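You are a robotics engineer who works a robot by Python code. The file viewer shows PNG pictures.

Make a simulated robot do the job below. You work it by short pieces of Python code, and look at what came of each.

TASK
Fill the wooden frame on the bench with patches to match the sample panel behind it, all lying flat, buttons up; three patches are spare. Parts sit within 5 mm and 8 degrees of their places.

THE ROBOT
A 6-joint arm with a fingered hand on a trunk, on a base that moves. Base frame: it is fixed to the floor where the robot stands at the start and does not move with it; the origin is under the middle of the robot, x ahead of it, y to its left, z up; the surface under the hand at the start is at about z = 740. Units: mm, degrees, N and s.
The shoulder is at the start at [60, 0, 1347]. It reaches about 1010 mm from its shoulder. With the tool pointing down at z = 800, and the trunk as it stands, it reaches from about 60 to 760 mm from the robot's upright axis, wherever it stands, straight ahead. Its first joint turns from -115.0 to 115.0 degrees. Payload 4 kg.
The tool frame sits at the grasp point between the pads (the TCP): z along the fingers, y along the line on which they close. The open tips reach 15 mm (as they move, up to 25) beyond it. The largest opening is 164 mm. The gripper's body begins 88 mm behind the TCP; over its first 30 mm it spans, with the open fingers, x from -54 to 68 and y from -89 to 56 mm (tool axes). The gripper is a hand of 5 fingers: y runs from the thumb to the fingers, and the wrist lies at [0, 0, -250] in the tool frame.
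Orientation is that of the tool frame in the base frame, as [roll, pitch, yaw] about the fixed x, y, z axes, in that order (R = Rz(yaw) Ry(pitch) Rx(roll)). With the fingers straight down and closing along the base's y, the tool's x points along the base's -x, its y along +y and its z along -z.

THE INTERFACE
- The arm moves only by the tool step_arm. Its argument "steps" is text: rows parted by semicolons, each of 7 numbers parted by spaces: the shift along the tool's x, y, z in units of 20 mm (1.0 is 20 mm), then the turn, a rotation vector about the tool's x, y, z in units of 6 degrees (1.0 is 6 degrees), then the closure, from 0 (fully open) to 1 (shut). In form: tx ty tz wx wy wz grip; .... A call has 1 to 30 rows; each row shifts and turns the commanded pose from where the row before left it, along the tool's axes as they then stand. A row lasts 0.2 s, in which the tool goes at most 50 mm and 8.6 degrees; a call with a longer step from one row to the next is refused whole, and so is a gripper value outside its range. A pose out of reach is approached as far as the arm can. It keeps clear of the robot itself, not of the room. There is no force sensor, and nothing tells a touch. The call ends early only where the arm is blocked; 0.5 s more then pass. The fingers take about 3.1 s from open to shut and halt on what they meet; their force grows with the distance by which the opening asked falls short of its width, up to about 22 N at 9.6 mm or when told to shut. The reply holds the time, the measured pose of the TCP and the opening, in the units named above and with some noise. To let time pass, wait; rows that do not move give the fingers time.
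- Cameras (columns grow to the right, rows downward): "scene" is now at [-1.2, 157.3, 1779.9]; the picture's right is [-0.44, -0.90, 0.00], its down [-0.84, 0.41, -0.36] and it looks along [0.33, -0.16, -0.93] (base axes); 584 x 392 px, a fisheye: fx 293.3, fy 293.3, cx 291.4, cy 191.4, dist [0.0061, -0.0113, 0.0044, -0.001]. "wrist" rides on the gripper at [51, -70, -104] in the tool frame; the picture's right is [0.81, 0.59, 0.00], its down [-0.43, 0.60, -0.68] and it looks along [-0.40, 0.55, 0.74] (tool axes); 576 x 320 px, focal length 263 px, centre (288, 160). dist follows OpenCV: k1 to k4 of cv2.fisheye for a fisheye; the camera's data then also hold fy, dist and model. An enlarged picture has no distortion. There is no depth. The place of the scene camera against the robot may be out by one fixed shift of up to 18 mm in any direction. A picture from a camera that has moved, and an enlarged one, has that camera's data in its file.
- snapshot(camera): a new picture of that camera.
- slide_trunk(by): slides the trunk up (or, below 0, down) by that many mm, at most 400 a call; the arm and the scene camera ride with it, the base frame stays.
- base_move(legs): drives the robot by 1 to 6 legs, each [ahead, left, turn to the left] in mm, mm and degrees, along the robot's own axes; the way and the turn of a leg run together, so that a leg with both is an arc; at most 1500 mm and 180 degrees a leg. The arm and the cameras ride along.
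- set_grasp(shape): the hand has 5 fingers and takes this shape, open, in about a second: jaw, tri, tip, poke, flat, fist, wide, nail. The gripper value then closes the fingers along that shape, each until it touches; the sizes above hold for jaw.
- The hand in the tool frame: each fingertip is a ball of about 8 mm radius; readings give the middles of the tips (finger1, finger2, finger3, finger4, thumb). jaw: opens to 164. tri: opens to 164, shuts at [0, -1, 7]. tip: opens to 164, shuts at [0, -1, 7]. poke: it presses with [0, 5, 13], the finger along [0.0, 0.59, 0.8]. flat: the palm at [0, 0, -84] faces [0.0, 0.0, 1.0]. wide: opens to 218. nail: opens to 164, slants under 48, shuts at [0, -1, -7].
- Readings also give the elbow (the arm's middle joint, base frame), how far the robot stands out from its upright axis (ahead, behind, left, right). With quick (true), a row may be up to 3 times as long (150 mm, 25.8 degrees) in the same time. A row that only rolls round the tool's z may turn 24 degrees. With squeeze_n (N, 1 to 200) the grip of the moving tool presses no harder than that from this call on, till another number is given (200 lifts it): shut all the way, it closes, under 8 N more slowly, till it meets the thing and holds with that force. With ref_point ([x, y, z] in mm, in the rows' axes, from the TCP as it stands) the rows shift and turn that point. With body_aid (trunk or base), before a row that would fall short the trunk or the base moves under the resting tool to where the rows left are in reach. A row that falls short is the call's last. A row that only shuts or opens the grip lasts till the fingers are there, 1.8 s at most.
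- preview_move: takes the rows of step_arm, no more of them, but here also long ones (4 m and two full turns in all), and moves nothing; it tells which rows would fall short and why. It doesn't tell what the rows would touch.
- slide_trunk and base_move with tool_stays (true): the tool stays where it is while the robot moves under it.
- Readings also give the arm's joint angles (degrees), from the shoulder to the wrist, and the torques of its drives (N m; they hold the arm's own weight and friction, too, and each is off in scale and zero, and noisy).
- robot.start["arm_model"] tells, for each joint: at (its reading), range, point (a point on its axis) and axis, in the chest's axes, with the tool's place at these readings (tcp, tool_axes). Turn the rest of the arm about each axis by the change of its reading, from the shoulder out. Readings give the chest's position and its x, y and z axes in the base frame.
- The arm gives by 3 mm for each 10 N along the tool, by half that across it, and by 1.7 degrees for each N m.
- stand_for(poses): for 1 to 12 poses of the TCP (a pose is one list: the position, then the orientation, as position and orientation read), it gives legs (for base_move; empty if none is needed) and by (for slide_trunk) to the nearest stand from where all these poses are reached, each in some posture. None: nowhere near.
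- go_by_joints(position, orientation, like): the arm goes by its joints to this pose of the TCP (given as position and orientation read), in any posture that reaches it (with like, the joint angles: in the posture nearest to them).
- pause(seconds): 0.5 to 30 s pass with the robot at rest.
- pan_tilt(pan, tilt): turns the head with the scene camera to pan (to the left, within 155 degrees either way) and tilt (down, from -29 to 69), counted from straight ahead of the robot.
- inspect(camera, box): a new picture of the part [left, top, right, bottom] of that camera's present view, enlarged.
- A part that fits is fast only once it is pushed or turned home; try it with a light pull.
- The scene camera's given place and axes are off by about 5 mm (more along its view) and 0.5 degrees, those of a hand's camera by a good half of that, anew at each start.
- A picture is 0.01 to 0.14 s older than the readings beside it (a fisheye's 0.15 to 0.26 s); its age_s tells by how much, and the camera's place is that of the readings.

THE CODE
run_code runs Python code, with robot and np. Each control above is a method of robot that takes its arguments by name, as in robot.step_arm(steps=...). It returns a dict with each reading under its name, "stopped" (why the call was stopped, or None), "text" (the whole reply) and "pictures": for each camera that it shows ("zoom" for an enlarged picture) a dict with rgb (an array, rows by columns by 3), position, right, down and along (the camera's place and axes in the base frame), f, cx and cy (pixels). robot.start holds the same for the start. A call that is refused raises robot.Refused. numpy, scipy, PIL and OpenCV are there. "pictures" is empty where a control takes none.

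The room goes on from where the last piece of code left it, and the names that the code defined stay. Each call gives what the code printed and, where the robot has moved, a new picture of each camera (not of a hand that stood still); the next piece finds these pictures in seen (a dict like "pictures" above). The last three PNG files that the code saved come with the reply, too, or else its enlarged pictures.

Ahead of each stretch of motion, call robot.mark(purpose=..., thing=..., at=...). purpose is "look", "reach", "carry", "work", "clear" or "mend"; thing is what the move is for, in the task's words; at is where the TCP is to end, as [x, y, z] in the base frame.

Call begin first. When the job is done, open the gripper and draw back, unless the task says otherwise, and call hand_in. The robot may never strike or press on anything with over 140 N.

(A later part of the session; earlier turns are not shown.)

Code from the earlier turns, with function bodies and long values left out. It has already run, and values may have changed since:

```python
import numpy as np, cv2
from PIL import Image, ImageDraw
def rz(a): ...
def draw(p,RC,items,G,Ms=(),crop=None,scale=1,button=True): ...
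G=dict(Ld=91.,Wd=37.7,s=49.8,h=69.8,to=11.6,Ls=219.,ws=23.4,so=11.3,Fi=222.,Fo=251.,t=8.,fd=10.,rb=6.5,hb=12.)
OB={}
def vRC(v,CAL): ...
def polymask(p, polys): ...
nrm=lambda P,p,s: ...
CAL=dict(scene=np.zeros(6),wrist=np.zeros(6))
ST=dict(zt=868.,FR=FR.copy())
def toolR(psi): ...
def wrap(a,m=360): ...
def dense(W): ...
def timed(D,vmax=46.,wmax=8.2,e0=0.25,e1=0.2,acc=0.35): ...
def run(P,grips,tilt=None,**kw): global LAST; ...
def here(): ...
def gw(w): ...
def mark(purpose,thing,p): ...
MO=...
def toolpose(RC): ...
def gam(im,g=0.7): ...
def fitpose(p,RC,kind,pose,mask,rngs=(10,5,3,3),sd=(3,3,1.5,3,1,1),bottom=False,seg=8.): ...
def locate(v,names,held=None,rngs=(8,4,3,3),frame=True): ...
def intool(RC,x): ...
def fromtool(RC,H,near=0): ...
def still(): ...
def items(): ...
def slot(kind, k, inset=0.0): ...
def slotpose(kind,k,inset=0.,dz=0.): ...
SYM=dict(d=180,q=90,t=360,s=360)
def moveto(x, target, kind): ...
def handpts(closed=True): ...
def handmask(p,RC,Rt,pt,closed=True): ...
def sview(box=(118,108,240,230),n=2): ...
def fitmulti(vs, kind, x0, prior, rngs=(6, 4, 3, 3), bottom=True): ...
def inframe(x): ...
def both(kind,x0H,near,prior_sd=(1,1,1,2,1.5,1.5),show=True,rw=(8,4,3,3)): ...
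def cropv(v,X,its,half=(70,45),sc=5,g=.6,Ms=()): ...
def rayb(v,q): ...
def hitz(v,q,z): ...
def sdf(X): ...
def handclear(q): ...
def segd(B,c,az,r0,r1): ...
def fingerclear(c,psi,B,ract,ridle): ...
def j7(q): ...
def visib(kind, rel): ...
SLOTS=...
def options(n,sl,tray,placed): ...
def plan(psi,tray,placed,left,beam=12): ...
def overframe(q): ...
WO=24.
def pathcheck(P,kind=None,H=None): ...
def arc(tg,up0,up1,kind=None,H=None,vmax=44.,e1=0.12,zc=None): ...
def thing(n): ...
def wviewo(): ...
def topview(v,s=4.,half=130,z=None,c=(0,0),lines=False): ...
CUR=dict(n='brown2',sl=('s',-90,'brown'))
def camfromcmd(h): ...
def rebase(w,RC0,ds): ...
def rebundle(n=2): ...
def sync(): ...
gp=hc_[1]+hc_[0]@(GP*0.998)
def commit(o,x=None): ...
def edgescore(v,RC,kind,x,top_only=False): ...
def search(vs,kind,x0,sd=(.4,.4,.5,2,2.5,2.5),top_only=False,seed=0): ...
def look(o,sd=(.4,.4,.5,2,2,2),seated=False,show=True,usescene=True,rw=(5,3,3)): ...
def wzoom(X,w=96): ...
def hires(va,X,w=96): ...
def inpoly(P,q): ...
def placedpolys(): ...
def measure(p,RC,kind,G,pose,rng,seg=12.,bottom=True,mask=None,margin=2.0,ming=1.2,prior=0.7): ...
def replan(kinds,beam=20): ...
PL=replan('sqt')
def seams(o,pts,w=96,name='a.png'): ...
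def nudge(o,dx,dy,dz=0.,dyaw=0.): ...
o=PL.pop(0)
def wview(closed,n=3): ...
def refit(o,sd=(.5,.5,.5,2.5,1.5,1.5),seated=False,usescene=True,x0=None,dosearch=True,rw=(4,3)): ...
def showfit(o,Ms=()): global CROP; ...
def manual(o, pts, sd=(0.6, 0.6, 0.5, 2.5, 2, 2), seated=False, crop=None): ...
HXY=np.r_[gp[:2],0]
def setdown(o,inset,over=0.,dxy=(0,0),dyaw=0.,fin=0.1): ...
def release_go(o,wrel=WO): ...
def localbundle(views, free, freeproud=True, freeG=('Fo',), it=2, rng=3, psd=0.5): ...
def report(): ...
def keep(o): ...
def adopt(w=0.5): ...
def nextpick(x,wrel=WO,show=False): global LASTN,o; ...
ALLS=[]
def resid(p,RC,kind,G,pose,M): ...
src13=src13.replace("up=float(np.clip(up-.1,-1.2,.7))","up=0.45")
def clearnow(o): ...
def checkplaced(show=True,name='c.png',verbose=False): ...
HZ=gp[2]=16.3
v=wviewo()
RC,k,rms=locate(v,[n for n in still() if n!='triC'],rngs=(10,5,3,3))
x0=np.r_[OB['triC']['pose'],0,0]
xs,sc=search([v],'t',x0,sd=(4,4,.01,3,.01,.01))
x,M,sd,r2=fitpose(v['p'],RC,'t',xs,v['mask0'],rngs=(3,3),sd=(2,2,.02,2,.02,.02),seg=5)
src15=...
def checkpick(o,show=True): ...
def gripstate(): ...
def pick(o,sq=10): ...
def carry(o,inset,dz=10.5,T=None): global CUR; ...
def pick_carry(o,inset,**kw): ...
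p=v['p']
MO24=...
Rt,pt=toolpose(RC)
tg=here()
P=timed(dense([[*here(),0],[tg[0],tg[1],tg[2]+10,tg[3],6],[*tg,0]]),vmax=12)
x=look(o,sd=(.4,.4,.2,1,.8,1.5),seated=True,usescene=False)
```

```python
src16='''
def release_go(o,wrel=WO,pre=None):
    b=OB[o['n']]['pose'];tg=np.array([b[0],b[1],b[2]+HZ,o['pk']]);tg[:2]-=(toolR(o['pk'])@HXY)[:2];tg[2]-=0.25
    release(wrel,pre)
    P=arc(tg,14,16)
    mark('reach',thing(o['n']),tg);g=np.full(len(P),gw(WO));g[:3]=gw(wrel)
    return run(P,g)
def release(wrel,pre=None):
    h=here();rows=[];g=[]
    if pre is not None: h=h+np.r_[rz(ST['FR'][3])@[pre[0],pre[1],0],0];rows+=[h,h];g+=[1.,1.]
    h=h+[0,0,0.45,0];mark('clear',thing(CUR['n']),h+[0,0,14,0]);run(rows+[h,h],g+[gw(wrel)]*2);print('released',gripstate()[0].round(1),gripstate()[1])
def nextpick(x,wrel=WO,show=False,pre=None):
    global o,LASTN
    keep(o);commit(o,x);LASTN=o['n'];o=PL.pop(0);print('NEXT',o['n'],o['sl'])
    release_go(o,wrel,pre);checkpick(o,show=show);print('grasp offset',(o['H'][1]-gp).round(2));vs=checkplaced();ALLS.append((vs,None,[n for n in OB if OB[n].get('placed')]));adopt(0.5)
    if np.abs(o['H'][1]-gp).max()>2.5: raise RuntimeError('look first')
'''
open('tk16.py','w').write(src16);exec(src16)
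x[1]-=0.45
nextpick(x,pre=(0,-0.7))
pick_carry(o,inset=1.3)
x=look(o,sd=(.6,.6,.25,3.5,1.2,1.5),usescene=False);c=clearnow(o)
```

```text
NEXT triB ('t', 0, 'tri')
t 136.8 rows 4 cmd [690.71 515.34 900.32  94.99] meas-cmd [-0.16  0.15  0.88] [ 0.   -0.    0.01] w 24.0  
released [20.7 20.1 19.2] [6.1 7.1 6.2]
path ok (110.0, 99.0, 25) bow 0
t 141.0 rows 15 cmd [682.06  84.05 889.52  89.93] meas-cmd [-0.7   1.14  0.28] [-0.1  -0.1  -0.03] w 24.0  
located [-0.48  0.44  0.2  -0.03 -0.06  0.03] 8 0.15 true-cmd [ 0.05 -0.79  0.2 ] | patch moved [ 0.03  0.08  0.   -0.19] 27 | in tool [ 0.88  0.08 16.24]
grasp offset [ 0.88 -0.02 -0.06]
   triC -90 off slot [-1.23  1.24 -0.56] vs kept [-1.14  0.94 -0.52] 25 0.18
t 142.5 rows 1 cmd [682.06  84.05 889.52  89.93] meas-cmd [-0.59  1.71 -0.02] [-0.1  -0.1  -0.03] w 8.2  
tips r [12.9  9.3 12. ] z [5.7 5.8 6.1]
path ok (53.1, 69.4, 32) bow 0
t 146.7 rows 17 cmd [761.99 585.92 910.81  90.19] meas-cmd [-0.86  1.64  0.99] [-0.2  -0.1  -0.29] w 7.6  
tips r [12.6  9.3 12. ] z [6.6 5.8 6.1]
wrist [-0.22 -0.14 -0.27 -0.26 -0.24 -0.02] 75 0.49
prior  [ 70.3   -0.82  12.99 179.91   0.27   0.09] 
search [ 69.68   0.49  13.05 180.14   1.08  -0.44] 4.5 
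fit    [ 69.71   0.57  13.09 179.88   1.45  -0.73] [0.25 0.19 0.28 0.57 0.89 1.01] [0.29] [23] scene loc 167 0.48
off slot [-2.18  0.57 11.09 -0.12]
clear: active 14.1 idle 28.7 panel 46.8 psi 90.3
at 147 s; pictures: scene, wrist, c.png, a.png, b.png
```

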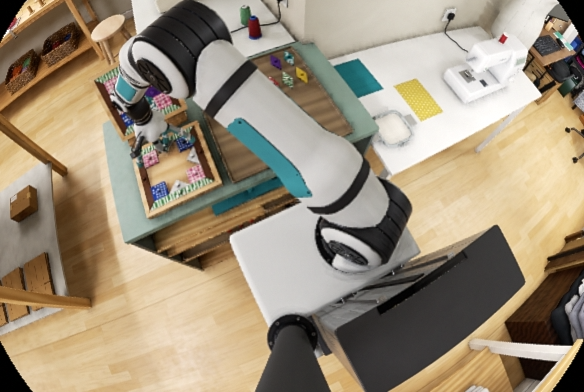

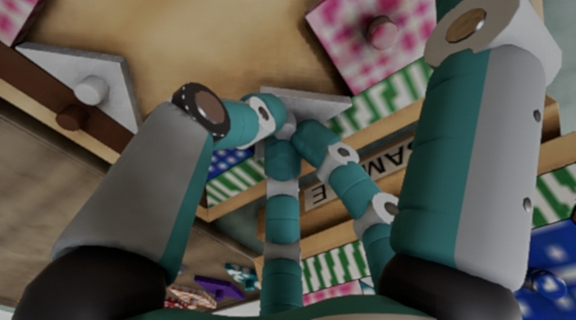

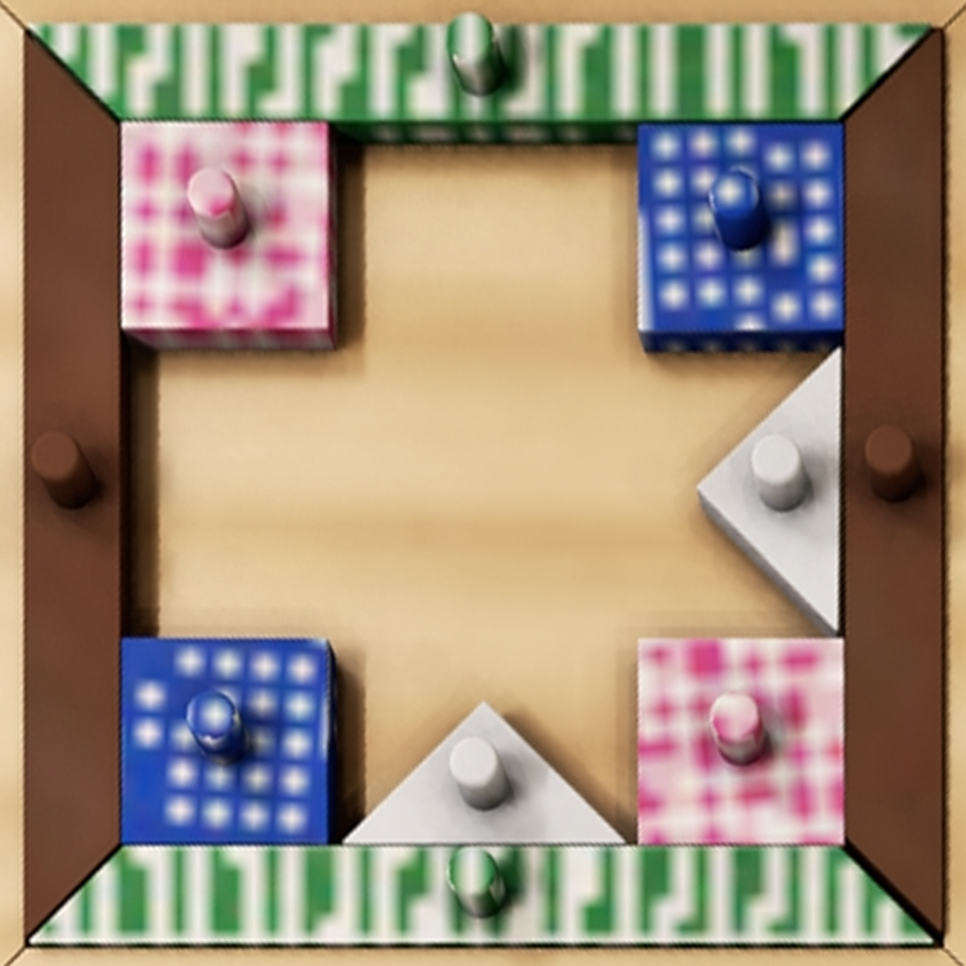

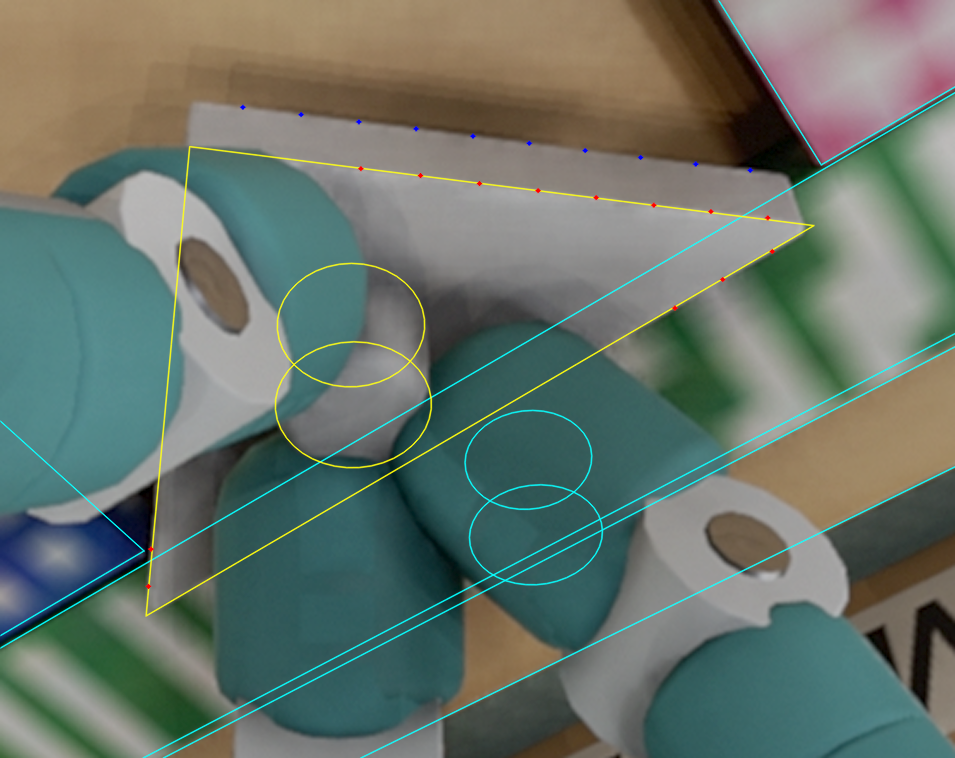

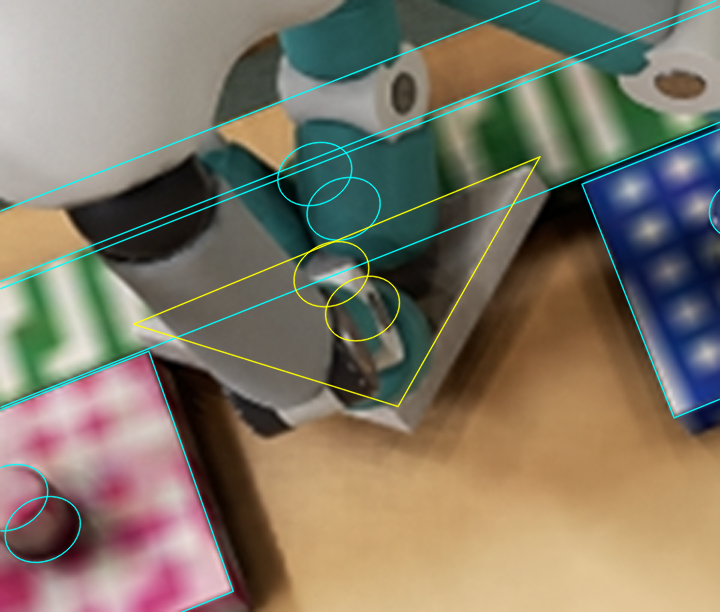

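```python
print(here(), o)
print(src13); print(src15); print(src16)
```

```text
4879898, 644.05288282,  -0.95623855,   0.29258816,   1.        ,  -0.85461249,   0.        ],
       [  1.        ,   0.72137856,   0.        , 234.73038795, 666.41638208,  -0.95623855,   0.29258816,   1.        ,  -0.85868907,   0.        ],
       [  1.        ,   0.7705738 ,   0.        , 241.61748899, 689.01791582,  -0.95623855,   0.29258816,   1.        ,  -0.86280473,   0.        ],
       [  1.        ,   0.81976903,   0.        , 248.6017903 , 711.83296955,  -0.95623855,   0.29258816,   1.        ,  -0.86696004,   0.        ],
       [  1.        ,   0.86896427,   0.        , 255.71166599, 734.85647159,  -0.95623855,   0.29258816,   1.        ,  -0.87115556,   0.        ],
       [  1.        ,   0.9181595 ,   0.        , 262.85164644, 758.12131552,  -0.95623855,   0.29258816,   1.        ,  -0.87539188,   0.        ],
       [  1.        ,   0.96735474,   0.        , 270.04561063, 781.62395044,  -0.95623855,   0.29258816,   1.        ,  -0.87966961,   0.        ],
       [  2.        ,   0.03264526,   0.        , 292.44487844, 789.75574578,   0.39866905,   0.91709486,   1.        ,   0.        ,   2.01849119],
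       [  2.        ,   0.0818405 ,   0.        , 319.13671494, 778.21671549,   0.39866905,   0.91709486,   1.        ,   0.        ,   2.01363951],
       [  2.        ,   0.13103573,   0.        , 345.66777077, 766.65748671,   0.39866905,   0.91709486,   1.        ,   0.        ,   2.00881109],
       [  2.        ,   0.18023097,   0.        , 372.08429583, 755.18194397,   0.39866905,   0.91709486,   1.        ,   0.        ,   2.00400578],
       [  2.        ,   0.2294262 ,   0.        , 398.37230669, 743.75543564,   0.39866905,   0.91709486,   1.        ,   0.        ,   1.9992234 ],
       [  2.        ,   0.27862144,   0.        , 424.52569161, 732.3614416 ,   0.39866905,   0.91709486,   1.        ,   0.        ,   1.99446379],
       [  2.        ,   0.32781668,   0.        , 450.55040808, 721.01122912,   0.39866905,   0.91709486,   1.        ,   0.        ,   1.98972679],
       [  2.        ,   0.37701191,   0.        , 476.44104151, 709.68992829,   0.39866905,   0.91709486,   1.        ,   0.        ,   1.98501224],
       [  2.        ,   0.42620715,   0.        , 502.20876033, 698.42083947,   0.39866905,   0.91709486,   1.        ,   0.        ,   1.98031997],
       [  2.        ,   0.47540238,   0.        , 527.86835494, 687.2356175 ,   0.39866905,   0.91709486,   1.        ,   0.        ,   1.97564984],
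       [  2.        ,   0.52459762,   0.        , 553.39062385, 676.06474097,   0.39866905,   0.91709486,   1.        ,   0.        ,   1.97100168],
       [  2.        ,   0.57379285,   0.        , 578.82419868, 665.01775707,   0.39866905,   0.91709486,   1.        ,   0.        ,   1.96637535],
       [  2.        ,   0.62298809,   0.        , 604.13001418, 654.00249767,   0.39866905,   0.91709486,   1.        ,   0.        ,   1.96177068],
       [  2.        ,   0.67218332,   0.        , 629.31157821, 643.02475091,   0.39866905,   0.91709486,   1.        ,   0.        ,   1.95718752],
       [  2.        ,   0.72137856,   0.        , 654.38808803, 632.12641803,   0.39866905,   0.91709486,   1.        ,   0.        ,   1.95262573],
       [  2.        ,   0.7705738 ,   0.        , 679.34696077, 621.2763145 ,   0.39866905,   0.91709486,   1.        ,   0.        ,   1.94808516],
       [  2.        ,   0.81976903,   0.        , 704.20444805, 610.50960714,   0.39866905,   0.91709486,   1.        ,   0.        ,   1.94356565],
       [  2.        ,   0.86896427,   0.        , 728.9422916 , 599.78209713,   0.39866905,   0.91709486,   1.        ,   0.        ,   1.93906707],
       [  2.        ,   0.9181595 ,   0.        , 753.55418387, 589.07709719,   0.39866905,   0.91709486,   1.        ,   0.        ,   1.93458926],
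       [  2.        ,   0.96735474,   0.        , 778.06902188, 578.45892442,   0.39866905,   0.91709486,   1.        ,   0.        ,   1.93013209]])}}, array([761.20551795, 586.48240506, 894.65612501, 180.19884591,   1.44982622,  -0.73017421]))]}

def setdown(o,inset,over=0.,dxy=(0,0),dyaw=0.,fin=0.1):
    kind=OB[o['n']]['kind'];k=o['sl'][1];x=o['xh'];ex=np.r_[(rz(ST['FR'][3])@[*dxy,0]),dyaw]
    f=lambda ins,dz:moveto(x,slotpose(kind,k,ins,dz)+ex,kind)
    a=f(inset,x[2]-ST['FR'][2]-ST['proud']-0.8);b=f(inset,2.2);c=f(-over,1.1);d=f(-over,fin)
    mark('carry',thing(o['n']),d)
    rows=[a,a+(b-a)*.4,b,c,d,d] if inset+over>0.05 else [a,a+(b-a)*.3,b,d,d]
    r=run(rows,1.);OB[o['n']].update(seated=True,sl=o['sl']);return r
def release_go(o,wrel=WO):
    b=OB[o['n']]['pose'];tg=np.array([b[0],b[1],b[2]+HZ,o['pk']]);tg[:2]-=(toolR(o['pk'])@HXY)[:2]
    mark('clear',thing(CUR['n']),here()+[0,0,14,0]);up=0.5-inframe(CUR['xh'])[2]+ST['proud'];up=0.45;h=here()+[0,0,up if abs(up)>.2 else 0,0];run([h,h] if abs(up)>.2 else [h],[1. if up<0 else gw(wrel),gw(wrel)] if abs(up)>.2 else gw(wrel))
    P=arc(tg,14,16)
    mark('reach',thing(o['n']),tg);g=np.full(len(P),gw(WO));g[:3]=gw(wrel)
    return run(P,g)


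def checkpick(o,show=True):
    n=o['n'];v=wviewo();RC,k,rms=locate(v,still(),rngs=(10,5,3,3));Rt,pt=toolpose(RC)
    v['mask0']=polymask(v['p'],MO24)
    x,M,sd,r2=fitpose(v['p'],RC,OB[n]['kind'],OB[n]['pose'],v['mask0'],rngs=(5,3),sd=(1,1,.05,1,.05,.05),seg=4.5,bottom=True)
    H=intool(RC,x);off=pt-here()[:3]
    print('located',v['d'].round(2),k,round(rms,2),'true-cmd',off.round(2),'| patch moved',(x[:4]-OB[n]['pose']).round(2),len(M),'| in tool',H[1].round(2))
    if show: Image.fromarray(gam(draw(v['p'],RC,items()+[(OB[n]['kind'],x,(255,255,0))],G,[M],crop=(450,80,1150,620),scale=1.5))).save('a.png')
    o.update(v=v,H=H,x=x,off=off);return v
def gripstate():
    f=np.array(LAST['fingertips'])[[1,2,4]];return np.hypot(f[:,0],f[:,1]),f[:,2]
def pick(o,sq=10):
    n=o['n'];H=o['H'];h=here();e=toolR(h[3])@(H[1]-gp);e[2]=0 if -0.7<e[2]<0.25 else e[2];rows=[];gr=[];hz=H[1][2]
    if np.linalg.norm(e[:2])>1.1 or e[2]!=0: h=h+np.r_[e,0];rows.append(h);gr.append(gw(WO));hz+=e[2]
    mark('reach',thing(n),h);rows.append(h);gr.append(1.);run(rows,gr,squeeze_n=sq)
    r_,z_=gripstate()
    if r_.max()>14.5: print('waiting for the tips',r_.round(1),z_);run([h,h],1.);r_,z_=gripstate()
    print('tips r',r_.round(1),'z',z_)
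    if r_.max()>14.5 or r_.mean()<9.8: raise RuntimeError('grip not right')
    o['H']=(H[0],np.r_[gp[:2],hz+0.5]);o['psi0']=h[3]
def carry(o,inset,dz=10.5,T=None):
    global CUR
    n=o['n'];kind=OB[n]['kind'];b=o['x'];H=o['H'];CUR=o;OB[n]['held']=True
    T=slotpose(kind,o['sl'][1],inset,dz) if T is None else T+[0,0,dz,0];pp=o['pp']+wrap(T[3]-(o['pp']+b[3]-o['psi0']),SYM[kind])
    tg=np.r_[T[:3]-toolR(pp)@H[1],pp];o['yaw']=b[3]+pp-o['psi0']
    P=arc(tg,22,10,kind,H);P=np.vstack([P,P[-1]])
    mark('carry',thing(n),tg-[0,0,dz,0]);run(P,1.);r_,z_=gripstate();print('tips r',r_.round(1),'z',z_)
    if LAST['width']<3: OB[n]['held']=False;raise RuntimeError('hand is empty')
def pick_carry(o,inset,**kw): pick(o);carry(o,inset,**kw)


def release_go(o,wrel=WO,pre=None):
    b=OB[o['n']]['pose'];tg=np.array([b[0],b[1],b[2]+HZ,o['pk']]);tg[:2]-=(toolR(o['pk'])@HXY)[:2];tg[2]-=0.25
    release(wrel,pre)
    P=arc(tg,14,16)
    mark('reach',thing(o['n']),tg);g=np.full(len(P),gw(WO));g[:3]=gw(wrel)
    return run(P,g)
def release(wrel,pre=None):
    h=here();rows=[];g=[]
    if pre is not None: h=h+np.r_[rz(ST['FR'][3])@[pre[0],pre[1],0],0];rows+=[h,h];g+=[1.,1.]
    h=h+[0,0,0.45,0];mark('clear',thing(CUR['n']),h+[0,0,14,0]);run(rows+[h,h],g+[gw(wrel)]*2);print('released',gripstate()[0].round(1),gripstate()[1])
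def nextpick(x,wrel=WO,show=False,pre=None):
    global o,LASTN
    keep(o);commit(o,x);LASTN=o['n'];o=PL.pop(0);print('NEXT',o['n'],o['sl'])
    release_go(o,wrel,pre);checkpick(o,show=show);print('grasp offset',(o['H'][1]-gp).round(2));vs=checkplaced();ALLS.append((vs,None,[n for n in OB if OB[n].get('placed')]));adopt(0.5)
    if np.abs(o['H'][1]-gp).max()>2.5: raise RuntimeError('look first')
at 147 s; pictures: none, as the robot has not moved
```

```python
import re,glob
print(here(), o['n'],o['sl'], o['xh'].round(2), [ (p['n'],p['sl'],p['pk'],p['pp']) for p in PL])
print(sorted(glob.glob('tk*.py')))
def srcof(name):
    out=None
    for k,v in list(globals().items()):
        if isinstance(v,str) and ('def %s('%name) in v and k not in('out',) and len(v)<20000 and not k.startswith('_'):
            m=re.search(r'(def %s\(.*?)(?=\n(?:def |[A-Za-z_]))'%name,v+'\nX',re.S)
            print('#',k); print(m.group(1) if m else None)
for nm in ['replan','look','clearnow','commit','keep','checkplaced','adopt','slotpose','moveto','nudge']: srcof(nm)
```

```text
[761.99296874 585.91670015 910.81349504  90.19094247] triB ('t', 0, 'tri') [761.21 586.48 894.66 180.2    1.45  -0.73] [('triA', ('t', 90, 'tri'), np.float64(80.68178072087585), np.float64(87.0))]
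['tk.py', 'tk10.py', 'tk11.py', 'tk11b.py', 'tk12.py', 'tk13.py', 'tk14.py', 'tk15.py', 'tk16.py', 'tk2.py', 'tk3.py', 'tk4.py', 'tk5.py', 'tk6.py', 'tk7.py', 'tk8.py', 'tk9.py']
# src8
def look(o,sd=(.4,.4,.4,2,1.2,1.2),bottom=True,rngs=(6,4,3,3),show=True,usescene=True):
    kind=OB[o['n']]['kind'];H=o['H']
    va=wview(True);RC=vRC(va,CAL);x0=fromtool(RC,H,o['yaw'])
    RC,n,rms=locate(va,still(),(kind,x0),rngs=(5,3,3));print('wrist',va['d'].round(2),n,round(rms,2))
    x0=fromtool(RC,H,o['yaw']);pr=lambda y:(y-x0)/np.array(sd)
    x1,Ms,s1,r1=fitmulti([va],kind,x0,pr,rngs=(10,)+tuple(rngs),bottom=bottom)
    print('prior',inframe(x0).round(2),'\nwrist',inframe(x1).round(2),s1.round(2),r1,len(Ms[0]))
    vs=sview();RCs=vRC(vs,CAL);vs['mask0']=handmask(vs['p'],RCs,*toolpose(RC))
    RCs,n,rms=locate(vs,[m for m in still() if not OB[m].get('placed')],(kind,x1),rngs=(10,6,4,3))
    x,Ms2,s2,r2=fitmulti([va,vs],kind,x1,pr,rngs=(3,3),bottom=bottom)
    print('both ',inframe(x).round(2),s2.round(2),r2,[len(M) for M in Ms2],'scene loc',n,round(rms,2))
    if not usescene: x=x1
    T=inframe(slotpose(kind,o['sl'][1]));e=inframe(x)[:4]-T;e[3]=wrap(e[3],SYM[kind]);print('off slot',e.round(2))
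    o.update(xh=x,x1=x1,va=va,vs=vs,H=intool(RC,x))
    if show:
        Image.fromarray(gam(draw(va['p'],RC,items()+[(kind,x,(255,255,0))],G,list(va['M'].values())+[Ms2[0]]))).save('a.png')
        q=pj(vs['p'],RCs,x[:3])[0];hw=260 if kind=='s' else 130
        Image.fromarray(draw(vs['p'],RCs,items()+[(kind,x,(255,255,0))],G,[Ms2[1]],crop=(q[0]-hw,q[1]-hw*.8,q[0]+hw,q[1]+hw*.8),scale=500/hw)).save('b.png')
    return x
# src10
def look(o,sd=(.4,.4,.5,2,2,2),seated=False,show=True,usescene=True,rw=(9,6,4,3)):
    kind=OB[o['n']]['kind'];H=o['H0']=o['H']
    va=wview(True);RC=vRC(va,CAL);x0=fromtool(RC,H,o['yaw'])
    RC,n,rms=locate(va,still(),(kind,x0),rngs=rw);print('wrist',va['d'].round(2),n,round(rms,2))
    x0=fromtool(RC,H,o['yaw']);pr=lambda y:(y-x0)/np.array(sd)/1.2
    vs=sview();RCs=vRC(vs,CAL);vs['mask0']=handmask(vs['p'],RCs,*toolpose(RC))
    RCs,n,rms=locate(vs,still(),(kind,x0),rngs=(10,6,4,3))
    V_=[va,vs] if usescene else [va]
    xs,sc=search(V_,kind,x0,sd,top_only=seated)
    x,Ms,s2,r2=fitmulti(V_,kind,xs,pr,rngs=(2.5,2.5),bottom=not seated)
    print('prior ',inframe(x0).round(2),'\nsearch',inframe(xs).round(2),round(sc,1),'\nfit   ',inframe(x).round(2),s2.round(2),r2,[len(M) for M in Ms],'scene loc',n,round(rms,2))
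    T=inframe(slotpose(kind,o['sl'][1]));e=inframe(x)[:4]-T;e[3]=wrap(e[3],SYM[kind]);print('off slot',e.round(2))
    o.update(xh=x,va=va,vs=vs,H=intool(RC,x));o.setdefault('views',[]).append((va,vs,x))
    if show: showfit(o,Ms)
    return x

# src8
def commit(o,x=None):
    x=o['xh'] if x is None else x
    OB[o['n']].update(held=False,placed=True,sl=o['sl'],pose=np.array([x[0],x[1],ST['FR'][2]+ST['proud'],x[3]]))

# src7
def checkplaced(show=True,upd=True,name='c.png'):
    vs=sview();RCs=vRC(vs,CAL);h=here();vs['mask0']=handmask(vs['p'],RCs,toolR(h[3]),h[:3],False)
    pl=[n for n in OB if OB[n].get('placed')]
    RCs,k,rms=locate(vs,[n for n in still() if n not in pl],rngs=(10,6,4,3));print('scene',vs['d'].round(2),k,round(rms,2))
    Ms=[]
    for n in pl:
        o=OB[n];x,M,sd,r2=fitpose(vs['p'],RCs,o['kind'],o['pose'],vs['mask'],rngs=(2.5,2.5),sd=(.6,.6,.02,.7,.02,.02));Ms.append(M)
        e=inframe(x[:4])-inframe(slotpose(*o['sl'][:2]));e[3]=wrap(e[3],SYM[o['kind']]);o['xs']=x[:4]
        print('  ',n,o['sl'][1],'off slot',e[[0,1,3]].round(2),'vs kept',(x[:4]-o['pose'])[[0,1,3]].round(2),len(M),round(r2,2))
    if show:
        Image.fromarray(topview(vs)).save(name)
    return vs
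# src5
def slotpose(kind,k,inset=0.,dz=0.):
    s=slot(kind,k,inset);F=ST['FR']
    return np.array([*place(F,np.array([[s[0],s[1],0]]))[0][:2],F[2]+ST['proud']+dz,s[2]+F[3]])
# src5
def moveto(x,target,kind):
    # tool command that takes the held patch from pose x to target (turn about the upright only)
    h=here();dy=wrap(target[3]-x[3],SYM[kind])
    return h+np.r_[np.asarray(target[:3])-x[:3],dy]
at 147 s; pictures: none, as the robot has not moved
```

```python
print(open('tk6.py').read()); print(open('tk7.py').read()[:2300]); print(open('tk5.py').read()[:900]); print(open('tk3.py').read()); print(G); print(SLOTS); report()
```

```text
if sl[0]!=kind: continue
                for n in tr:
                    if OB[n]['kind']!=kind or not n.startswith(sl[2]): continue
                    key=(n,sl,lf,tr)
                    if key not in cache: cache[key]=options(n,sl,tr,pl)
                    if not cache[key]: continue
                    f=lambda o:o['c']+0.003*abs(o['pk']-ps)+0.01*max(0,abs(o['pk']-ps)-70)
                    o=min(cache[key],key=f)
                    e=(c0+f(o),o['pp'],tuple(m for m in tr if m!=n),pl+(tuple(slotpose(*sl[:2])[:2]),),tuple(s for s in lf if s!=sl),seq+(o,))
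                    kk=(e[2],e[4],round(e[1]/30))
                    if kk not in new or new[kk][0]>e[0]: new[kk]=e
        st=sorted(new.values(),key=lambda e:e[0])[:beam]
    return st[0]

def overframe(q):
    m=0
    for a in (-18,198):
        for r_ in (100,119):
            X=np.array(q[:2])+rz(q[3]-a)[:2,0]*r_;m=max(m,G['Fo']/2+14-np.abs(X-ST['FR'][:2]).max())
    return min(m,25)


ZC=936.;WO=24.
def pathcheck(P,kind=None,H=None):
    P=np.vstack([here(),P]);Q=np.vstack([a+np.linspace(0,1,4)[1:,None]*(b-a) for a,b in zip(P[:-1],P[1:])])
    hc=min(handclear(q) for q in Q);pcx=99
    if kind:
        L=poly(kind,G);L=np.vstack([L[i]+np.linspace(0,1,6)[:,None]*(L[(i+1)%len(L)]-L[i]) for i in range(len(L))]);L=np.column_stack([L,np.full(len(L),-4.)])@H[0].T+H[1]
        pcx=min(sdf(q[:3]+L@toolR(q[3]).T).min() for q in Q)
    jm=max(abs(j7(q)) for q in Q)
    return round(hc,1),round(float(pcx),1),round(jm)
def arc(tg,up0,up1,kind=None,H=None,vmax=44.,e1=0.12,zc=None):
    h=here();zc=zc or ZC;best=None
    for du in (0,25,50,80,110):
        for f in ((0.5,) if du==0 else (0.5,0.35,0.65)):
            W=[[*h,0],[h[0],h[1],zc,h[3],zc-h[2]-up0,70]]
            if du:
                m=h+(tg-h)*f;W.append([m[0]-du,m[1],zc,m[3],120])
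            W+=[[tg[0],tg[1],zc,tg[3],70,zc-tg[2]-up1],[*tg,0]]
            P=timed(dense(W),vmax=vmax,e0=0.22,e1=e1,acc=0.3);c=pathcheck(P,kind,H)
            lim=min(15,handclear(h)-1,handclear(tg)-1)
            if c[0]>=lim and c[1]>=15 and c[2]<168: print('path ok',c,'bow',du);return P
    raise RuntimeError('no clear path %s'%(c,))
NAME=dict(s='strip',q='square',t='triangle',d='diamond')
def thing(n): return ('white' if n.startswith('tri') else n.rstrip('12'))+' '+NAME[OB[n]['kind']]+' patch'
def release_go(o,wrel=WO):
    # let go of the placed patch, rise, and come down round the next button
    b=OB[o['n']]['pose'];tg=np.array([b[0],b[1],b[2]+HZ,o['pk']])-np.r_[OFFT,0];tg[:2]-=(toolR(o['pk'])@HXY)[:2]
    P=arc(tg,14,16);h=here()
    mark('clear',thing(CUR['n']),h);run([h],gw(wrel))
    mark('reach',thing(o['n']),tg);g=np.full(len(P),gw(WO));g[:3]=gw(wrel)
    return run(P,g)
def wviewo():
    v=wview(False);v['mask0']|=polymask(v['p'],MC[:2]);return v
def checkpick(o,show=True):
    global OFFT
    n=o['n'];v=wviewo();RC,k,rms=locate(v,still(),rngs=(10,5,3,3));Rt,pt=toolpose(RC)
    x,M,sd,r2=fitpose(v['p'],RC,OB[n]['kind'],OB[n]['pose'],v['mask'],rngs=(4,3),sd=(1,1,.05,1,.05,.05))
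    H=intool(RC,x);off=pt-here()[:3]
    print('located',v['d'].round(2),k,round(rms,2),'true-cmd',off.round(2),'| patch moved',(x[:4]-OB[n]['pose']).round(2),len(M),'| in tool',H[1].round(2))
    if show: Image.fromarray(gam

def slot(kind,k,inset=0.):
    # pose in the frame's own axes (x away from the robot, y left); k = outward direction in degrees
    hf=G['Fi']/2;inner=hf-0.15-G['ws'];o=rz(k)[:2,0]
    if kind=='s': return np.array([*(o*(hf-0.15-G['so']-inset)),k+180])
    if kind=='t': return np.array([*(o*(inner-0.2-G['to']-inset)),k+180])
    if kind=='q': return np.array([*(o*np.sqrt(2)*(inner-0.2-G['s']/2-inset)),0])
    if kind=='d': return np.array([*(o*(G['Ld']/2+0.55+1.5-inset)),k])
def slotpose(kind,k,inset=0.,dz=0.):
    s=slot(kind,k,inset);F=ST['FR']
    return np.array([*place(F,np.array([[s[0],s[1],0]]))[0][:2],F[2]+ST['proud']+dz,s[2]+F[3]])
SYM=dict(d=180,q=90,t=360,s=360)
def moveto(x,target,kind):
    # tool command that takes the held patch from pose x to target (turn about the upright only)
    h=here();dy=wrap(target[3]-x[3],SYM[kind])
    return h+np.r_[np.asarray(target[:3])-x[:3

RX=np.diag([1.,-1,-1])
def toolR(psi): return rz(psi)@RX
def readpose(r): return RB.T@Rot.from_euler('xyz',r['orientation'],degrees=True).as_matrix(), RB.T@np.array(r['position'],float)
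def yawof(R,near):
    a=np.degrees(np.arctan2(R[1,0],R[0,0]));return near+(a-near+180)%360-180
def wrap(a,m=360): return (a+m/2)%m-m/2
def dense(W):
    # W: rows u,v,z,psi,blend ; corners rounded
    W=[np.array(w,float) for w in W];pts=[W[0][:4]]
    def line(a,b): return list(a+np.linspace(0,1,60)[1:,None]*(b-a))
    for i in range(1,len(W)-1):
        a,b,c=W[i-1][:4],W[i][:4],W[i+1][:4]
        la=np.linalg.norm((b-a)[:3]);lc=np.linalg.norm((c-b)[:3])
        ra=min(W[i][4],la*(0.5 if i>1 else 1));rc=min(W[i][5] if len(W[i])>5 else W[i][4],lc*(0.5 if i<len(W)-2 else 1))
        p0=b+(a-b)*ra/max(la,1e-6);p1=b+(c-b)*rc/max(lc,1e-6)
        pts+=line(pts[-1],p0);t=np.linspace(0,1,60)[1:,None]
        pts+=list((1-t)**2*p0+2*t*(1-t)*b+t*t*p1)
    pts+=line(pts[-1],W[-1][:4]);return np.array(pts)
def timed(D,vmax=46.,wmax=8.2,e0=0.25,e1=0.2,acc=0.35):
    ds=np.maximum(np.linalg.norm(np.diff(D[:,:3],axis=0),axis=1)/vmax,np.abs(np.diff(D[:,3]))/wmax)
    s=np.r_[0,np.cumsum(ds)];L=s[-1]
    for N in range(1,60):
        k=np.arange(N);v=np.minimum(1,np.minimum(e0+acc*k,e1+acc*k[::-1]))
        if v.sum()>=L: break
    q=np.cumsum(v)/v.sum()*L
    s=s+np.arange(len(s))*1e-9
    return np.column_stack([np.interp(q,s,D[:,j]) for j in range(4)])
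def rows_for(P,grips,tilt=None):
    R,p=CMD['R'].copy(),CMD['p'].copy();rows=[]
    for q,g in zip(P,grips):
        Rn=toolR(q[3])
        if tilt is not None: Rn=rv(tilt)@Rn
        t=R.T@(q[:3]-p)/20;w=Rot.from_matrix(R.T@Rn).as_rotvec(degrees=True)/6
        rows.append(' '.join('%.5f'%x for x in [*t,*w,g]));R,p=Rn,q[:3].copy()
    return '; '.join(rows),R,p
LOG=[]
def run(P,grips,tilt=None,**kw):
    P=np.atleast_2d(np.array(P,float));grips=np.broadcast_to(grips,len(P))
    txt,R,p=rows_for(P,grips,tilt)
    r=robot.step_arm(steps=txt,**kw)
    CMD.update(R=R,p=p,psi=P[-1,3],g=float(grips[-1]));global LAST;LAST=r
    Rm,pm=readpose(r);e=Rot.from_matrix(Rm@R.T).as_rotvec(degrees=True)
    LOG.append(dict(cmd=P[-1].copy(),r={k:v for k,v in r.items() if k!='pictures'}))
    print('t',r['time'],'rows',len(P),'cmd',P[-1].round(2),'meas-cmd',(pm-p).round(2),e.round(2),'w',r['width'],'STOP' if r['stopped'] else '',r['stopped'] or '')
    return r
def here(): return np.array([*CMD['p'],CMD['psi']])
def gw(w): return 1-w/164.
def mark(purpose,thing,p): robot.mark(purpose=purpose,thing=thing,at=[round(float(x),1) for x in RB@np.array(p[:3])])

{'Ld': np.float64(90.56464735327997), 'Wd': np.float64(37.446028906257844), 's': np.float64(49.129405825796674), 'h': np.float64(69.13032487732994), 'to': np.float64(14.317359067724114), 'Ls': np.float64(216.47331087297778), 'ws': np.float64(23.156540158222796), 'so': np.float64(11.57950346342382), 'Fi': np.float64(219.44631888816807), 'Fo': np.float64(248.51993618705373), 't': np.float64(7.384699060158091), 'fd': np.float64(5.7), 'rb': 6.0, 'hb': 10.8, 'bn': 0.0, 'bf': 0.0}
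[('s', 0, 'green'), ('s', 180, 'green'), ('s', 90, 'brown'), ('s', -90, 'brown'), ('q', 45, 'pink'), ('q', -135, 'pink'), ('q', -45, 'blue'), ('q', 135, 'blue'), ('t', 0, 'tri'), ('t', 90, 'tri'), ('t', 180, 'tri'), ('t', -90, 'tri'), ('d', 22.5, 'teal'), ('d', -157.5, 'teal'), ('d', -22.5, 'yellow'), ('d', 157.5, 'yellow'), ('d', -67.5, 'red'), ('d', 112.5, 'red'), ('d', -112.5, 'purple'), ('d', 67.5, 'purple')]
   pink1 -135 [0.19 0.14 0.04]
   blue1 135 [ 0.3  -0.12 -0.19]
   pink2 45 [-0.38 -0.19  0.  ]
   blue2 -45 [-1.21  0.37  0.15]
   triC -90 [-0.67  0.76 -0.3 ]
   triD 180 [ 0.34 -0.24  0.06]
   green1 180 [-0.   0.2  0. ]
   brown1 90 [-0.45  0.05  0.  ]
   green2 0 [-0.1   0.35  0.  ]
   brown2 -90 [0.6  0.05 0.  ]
at 147 s; pictures: none, as the robot has not moved
```

View a.png

```text
The path a.png is not an absolute path, it should start with `/`. Maybe you meant /a.png?
```

```python
import os;print(os.getcwd());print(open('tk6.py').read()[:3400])
showfit(o,None) if False else None
vs_=sview();RCs=vRC(vs_,CAL);h=here();vs_['mask0']=handmask(vs_['p'],RCs,toolR(h[3]),h[:3]);locate(vs_,still(),rngs=(10,6,4,3))
Image.fromarray(topview(vs_)).save('c.png')
Image.open('a.png').save('a.png')
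for n,b in OB.items(): print(n,b['kind'],np.round(b['pose'],1),b.get('placed'),b.get('held'))
```

```text
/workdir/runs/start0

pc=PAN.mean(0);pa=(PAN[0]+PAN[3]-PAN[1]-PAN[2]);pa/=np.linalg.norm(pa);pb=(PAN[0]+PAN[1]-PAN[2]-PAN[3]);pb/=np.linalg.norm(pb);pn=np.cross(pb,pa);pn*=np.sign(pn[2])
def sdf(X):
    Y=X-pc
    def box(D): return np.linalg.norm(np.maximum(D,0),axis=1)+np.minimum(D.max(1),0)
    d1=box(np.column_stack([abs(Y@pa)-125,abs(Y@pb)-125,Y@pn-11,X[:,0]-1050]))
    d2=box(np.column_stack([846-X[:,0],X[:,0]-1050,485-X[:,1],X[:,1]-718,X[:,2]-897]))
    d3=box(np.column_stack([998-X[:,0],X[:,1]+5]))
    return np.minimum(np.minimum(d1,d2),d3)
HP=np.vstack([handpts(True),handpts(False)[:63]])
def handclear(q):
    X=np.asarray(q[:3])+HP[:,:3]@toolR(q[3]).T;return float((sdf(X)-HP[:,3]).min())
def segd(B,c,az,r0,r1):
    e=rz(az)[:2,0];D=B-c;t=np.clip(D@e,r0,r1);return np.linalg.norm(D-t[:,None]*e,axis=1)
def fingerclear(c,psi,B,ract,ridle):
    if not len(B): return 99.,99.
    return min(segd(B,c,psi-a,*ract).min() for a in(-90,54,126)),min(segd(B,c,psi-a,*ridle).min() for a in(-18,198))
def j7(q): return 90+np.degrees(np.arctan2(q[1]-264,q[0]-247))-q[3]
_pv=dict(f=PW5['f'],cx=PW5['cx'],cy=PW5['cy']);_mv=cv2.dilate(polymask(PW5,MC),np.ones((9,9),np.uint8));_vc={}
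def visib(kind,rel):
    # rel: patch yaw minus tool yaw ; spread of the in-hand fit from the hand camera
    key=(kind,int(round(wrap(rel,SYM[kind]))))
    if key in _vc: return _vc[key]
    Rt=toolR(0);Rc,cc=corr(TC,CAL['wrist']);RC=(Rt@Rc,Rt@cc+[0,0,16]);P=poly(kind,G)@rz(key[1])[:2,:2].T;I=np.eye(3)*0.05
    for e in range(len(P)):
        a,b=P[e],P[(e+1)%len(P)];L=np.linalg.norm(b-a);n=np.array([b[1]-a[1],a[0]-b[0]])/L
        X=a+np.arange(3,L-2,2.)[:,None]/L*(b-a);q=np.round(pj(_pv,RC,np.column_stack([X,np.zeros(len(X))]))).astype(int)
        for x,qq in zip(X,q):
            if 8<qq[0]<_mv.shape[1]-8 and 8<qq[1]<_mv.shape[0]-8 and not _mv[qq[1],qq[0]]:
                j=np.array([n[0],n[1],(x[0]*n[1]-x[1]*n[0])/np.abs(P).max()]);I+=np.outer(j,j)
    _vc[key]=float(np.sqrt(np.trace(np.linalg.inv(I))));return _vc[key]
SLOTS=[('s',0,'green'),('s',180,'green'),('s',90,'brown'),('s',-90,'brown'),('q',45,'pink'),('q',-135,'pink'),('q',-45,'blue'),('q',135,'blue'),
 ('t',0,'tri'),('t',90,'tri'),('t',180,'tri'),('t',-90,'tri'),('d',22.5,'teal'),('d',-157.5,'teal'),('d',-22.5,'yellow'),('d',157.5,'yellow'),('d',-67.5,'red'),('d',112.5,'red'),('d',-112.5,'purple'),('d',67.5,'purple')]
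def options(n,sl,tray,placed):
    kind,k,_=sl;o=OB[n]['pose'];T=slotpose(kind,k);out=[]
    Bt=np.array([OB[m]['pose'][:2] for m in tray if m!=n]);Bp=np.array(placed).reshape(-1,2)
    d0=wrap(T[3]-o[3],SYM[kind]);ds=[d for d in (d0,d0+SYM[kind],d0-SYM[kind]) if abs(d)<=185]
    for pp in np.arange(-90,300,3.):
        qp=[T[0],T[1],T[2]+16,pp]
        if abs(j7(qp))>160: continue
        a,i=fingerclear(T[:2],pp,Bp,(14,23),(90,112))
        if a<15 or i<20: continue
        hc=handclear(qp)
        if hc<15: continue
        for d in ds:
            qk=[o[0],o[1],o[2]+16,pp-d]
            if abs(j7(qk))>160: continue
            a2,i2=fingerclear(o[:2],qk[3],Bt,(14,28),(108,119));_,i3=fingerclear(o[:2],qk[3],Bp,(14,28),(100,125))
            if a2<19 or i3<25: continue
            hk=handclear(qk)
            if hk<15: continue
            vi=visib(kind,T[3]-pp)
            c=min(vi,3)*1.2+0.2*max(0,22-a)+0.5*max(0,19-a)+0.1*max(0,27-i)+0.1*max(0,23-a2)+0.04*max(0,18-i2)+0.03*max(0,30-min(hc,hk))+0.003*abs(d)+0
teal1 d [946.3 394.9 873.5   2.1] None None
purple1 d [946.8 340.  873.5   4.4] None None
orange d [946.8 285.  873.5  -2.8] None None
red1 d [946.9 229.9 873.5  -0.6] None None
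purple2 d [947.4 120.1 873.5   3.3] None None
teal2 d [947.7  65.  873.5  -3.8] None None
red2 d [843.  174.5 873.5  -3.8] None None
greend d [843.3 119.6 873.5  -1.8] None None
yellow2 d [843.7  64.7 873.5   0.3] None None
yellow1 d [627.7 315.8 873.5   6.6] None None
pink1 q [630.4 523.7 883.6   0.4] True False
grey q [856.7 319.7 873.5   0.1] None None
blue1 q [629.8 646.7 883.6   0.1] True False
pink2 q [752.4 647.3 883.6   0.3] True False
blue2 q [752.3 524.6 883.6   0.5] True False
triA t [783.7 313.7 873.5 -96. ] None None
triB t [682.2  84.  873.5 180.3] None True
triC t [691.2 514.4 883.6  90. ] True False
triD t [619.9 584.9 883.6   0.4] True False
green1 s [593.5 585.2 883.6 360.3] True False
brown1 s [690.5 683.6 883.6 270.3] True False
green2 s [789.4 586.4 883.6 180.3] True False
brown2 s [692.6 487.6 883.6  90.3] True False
at 147 s; pictures: c.png, a.png
```

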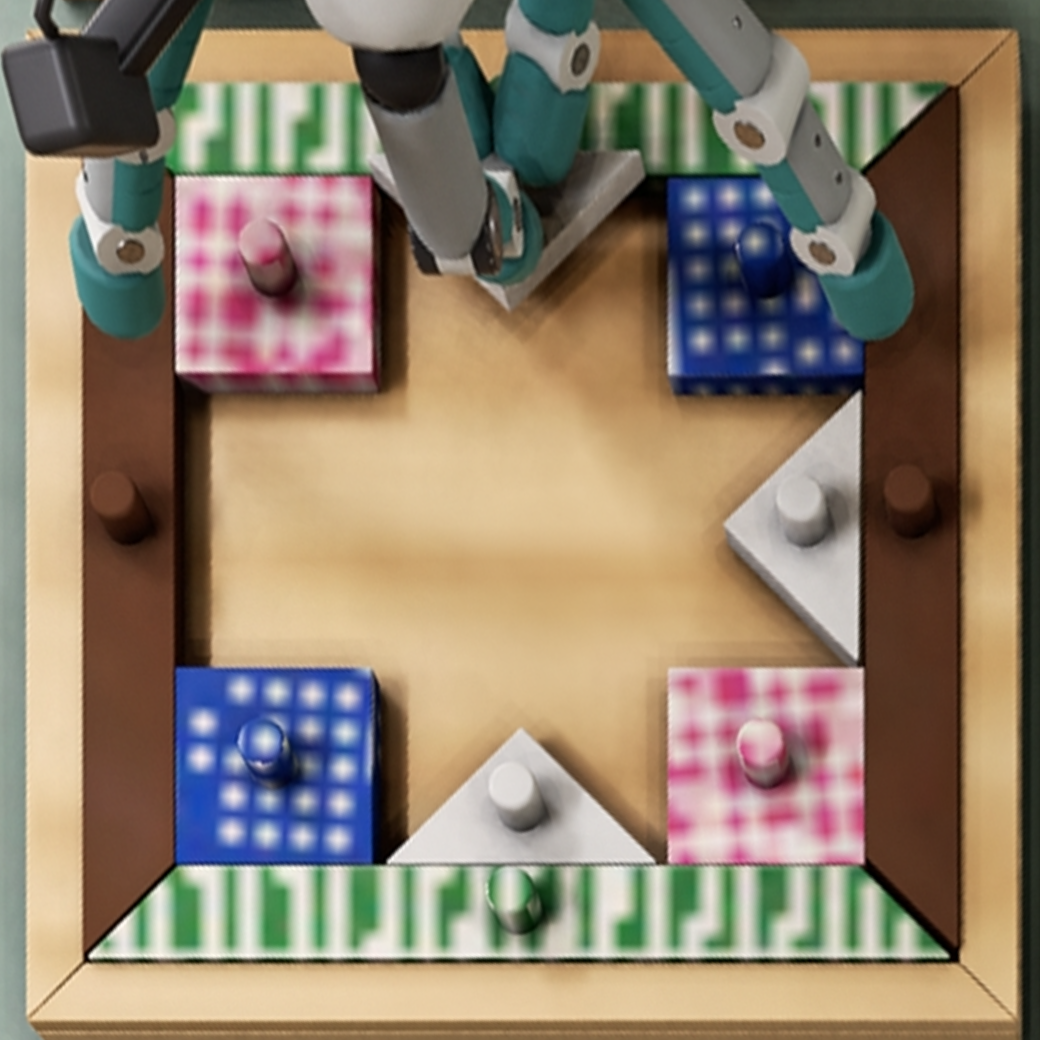

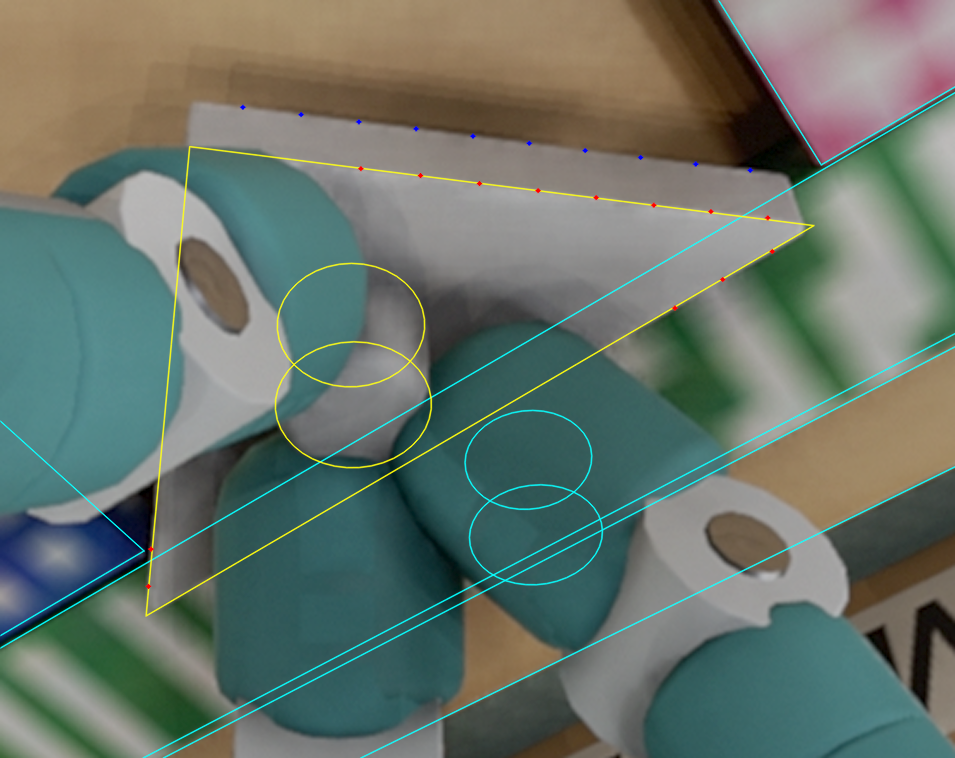

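```python
setdown(o,inset=1.4,over=0.2,dxy=(0,0.15),fin=0.15)
x=look(o,sd=(.4,.4,.2,1,.8,1.5),seated=True,usescene=False);print(gripstate())
```

```text
t 148.5 rows 6 cmd [764.38 585.51 899.88  90.31] meas-cmd [0.04 1.24 1.22] [-0.    0.1  -0.11] w 8.1  
wrist [-0.27  0.76 -0.45 -0.08 -0.05 -0.15] 60 0.43
prior  [ 72.46   0.37   2.63 180.23   1.29  -0.84] 
search [ 72.36   0.43   2.7  179.31   1.88  -0.63] 5.2 
fit    [ 72.35   0.41   2.73 179.43   1.82  -0.49] [0.19 0.17 0.22 0.43 0.63 0.84] [0.25] [14] scene loc 160 0.48
off slot [ 0.45  0.41  0.73 -0.57]
(array([12.28006515,  9.26552751, 12.00041666]), array([6.3, 5.8, 6.1]))
at 148 s; pictures: scene, wrist, a.png, b.png
```

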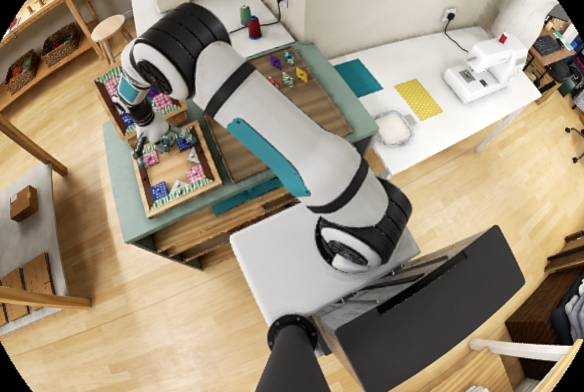

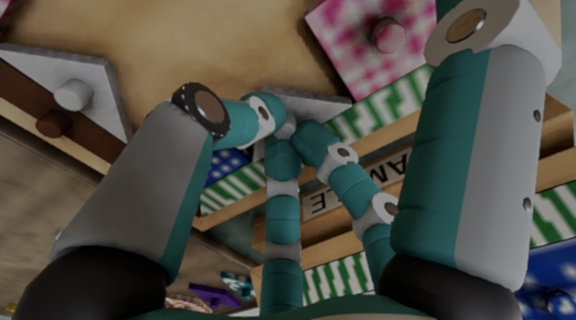

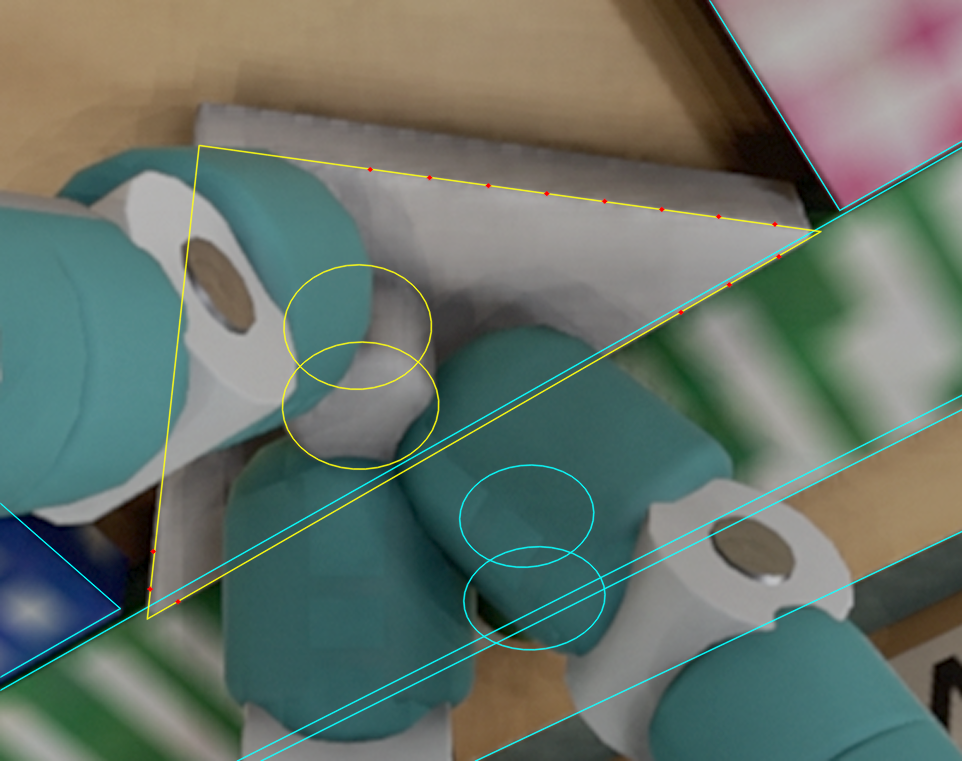

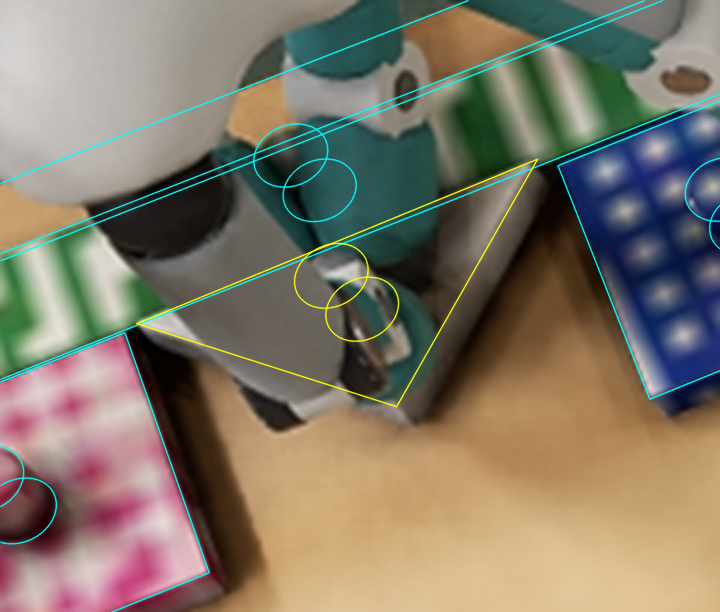

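```python
x=x.copy();x[:2]-=rz(ST['FR'][3])[:2,0]*0.4
nextpick(x,wrel=19,show=True)
```

```text
NEXT triA ('t', 90, 'tri')
t 150.2 rows 2 cmd [764.38 585.51 900.33  90.31] meas-cmd [ 0.74 -0.1   0.07] [-0.    0.1  -0.11] w 18.7  
released [16.4 16.8 17.4] [6.  7.1 7.2]
path ok (48.7, 99.0, 32) bow 0
t 152.9 rows 11 cmd [783.57 313.73 889.52  80.68] meas-cmd [-1.06 -1.57  1.48] [-0.18  0.13  0.02] w 23.7  
located [-1.18  1.07 -0.66 -0.03 -0.16 -0.15] 53 0.42 true-cmd [-0.84 -1.37  1.26] | patch moved [-0.25 -0.01  0.   -0.03] 27 | in tool [ 1.5  0.5 17.3]
grasp offset [1.5 0.4 1. ]
   triB 0 off slot [-0.47  0.47  0.25] vs kept [-0.52  0.06  0.83] 23 0.18
   triC -90 off slot [-1.27  1.15 -0.56] vs kept [-0.61  0.39 -0.26] 25 0.16
   green2 0 off slot [ 0.78  0.59 -0.31] vs kept [ 0.88  0.25 -0.31] 37 0.84
at 153 s; pictures: scene, wrist, a.png, c.png
```

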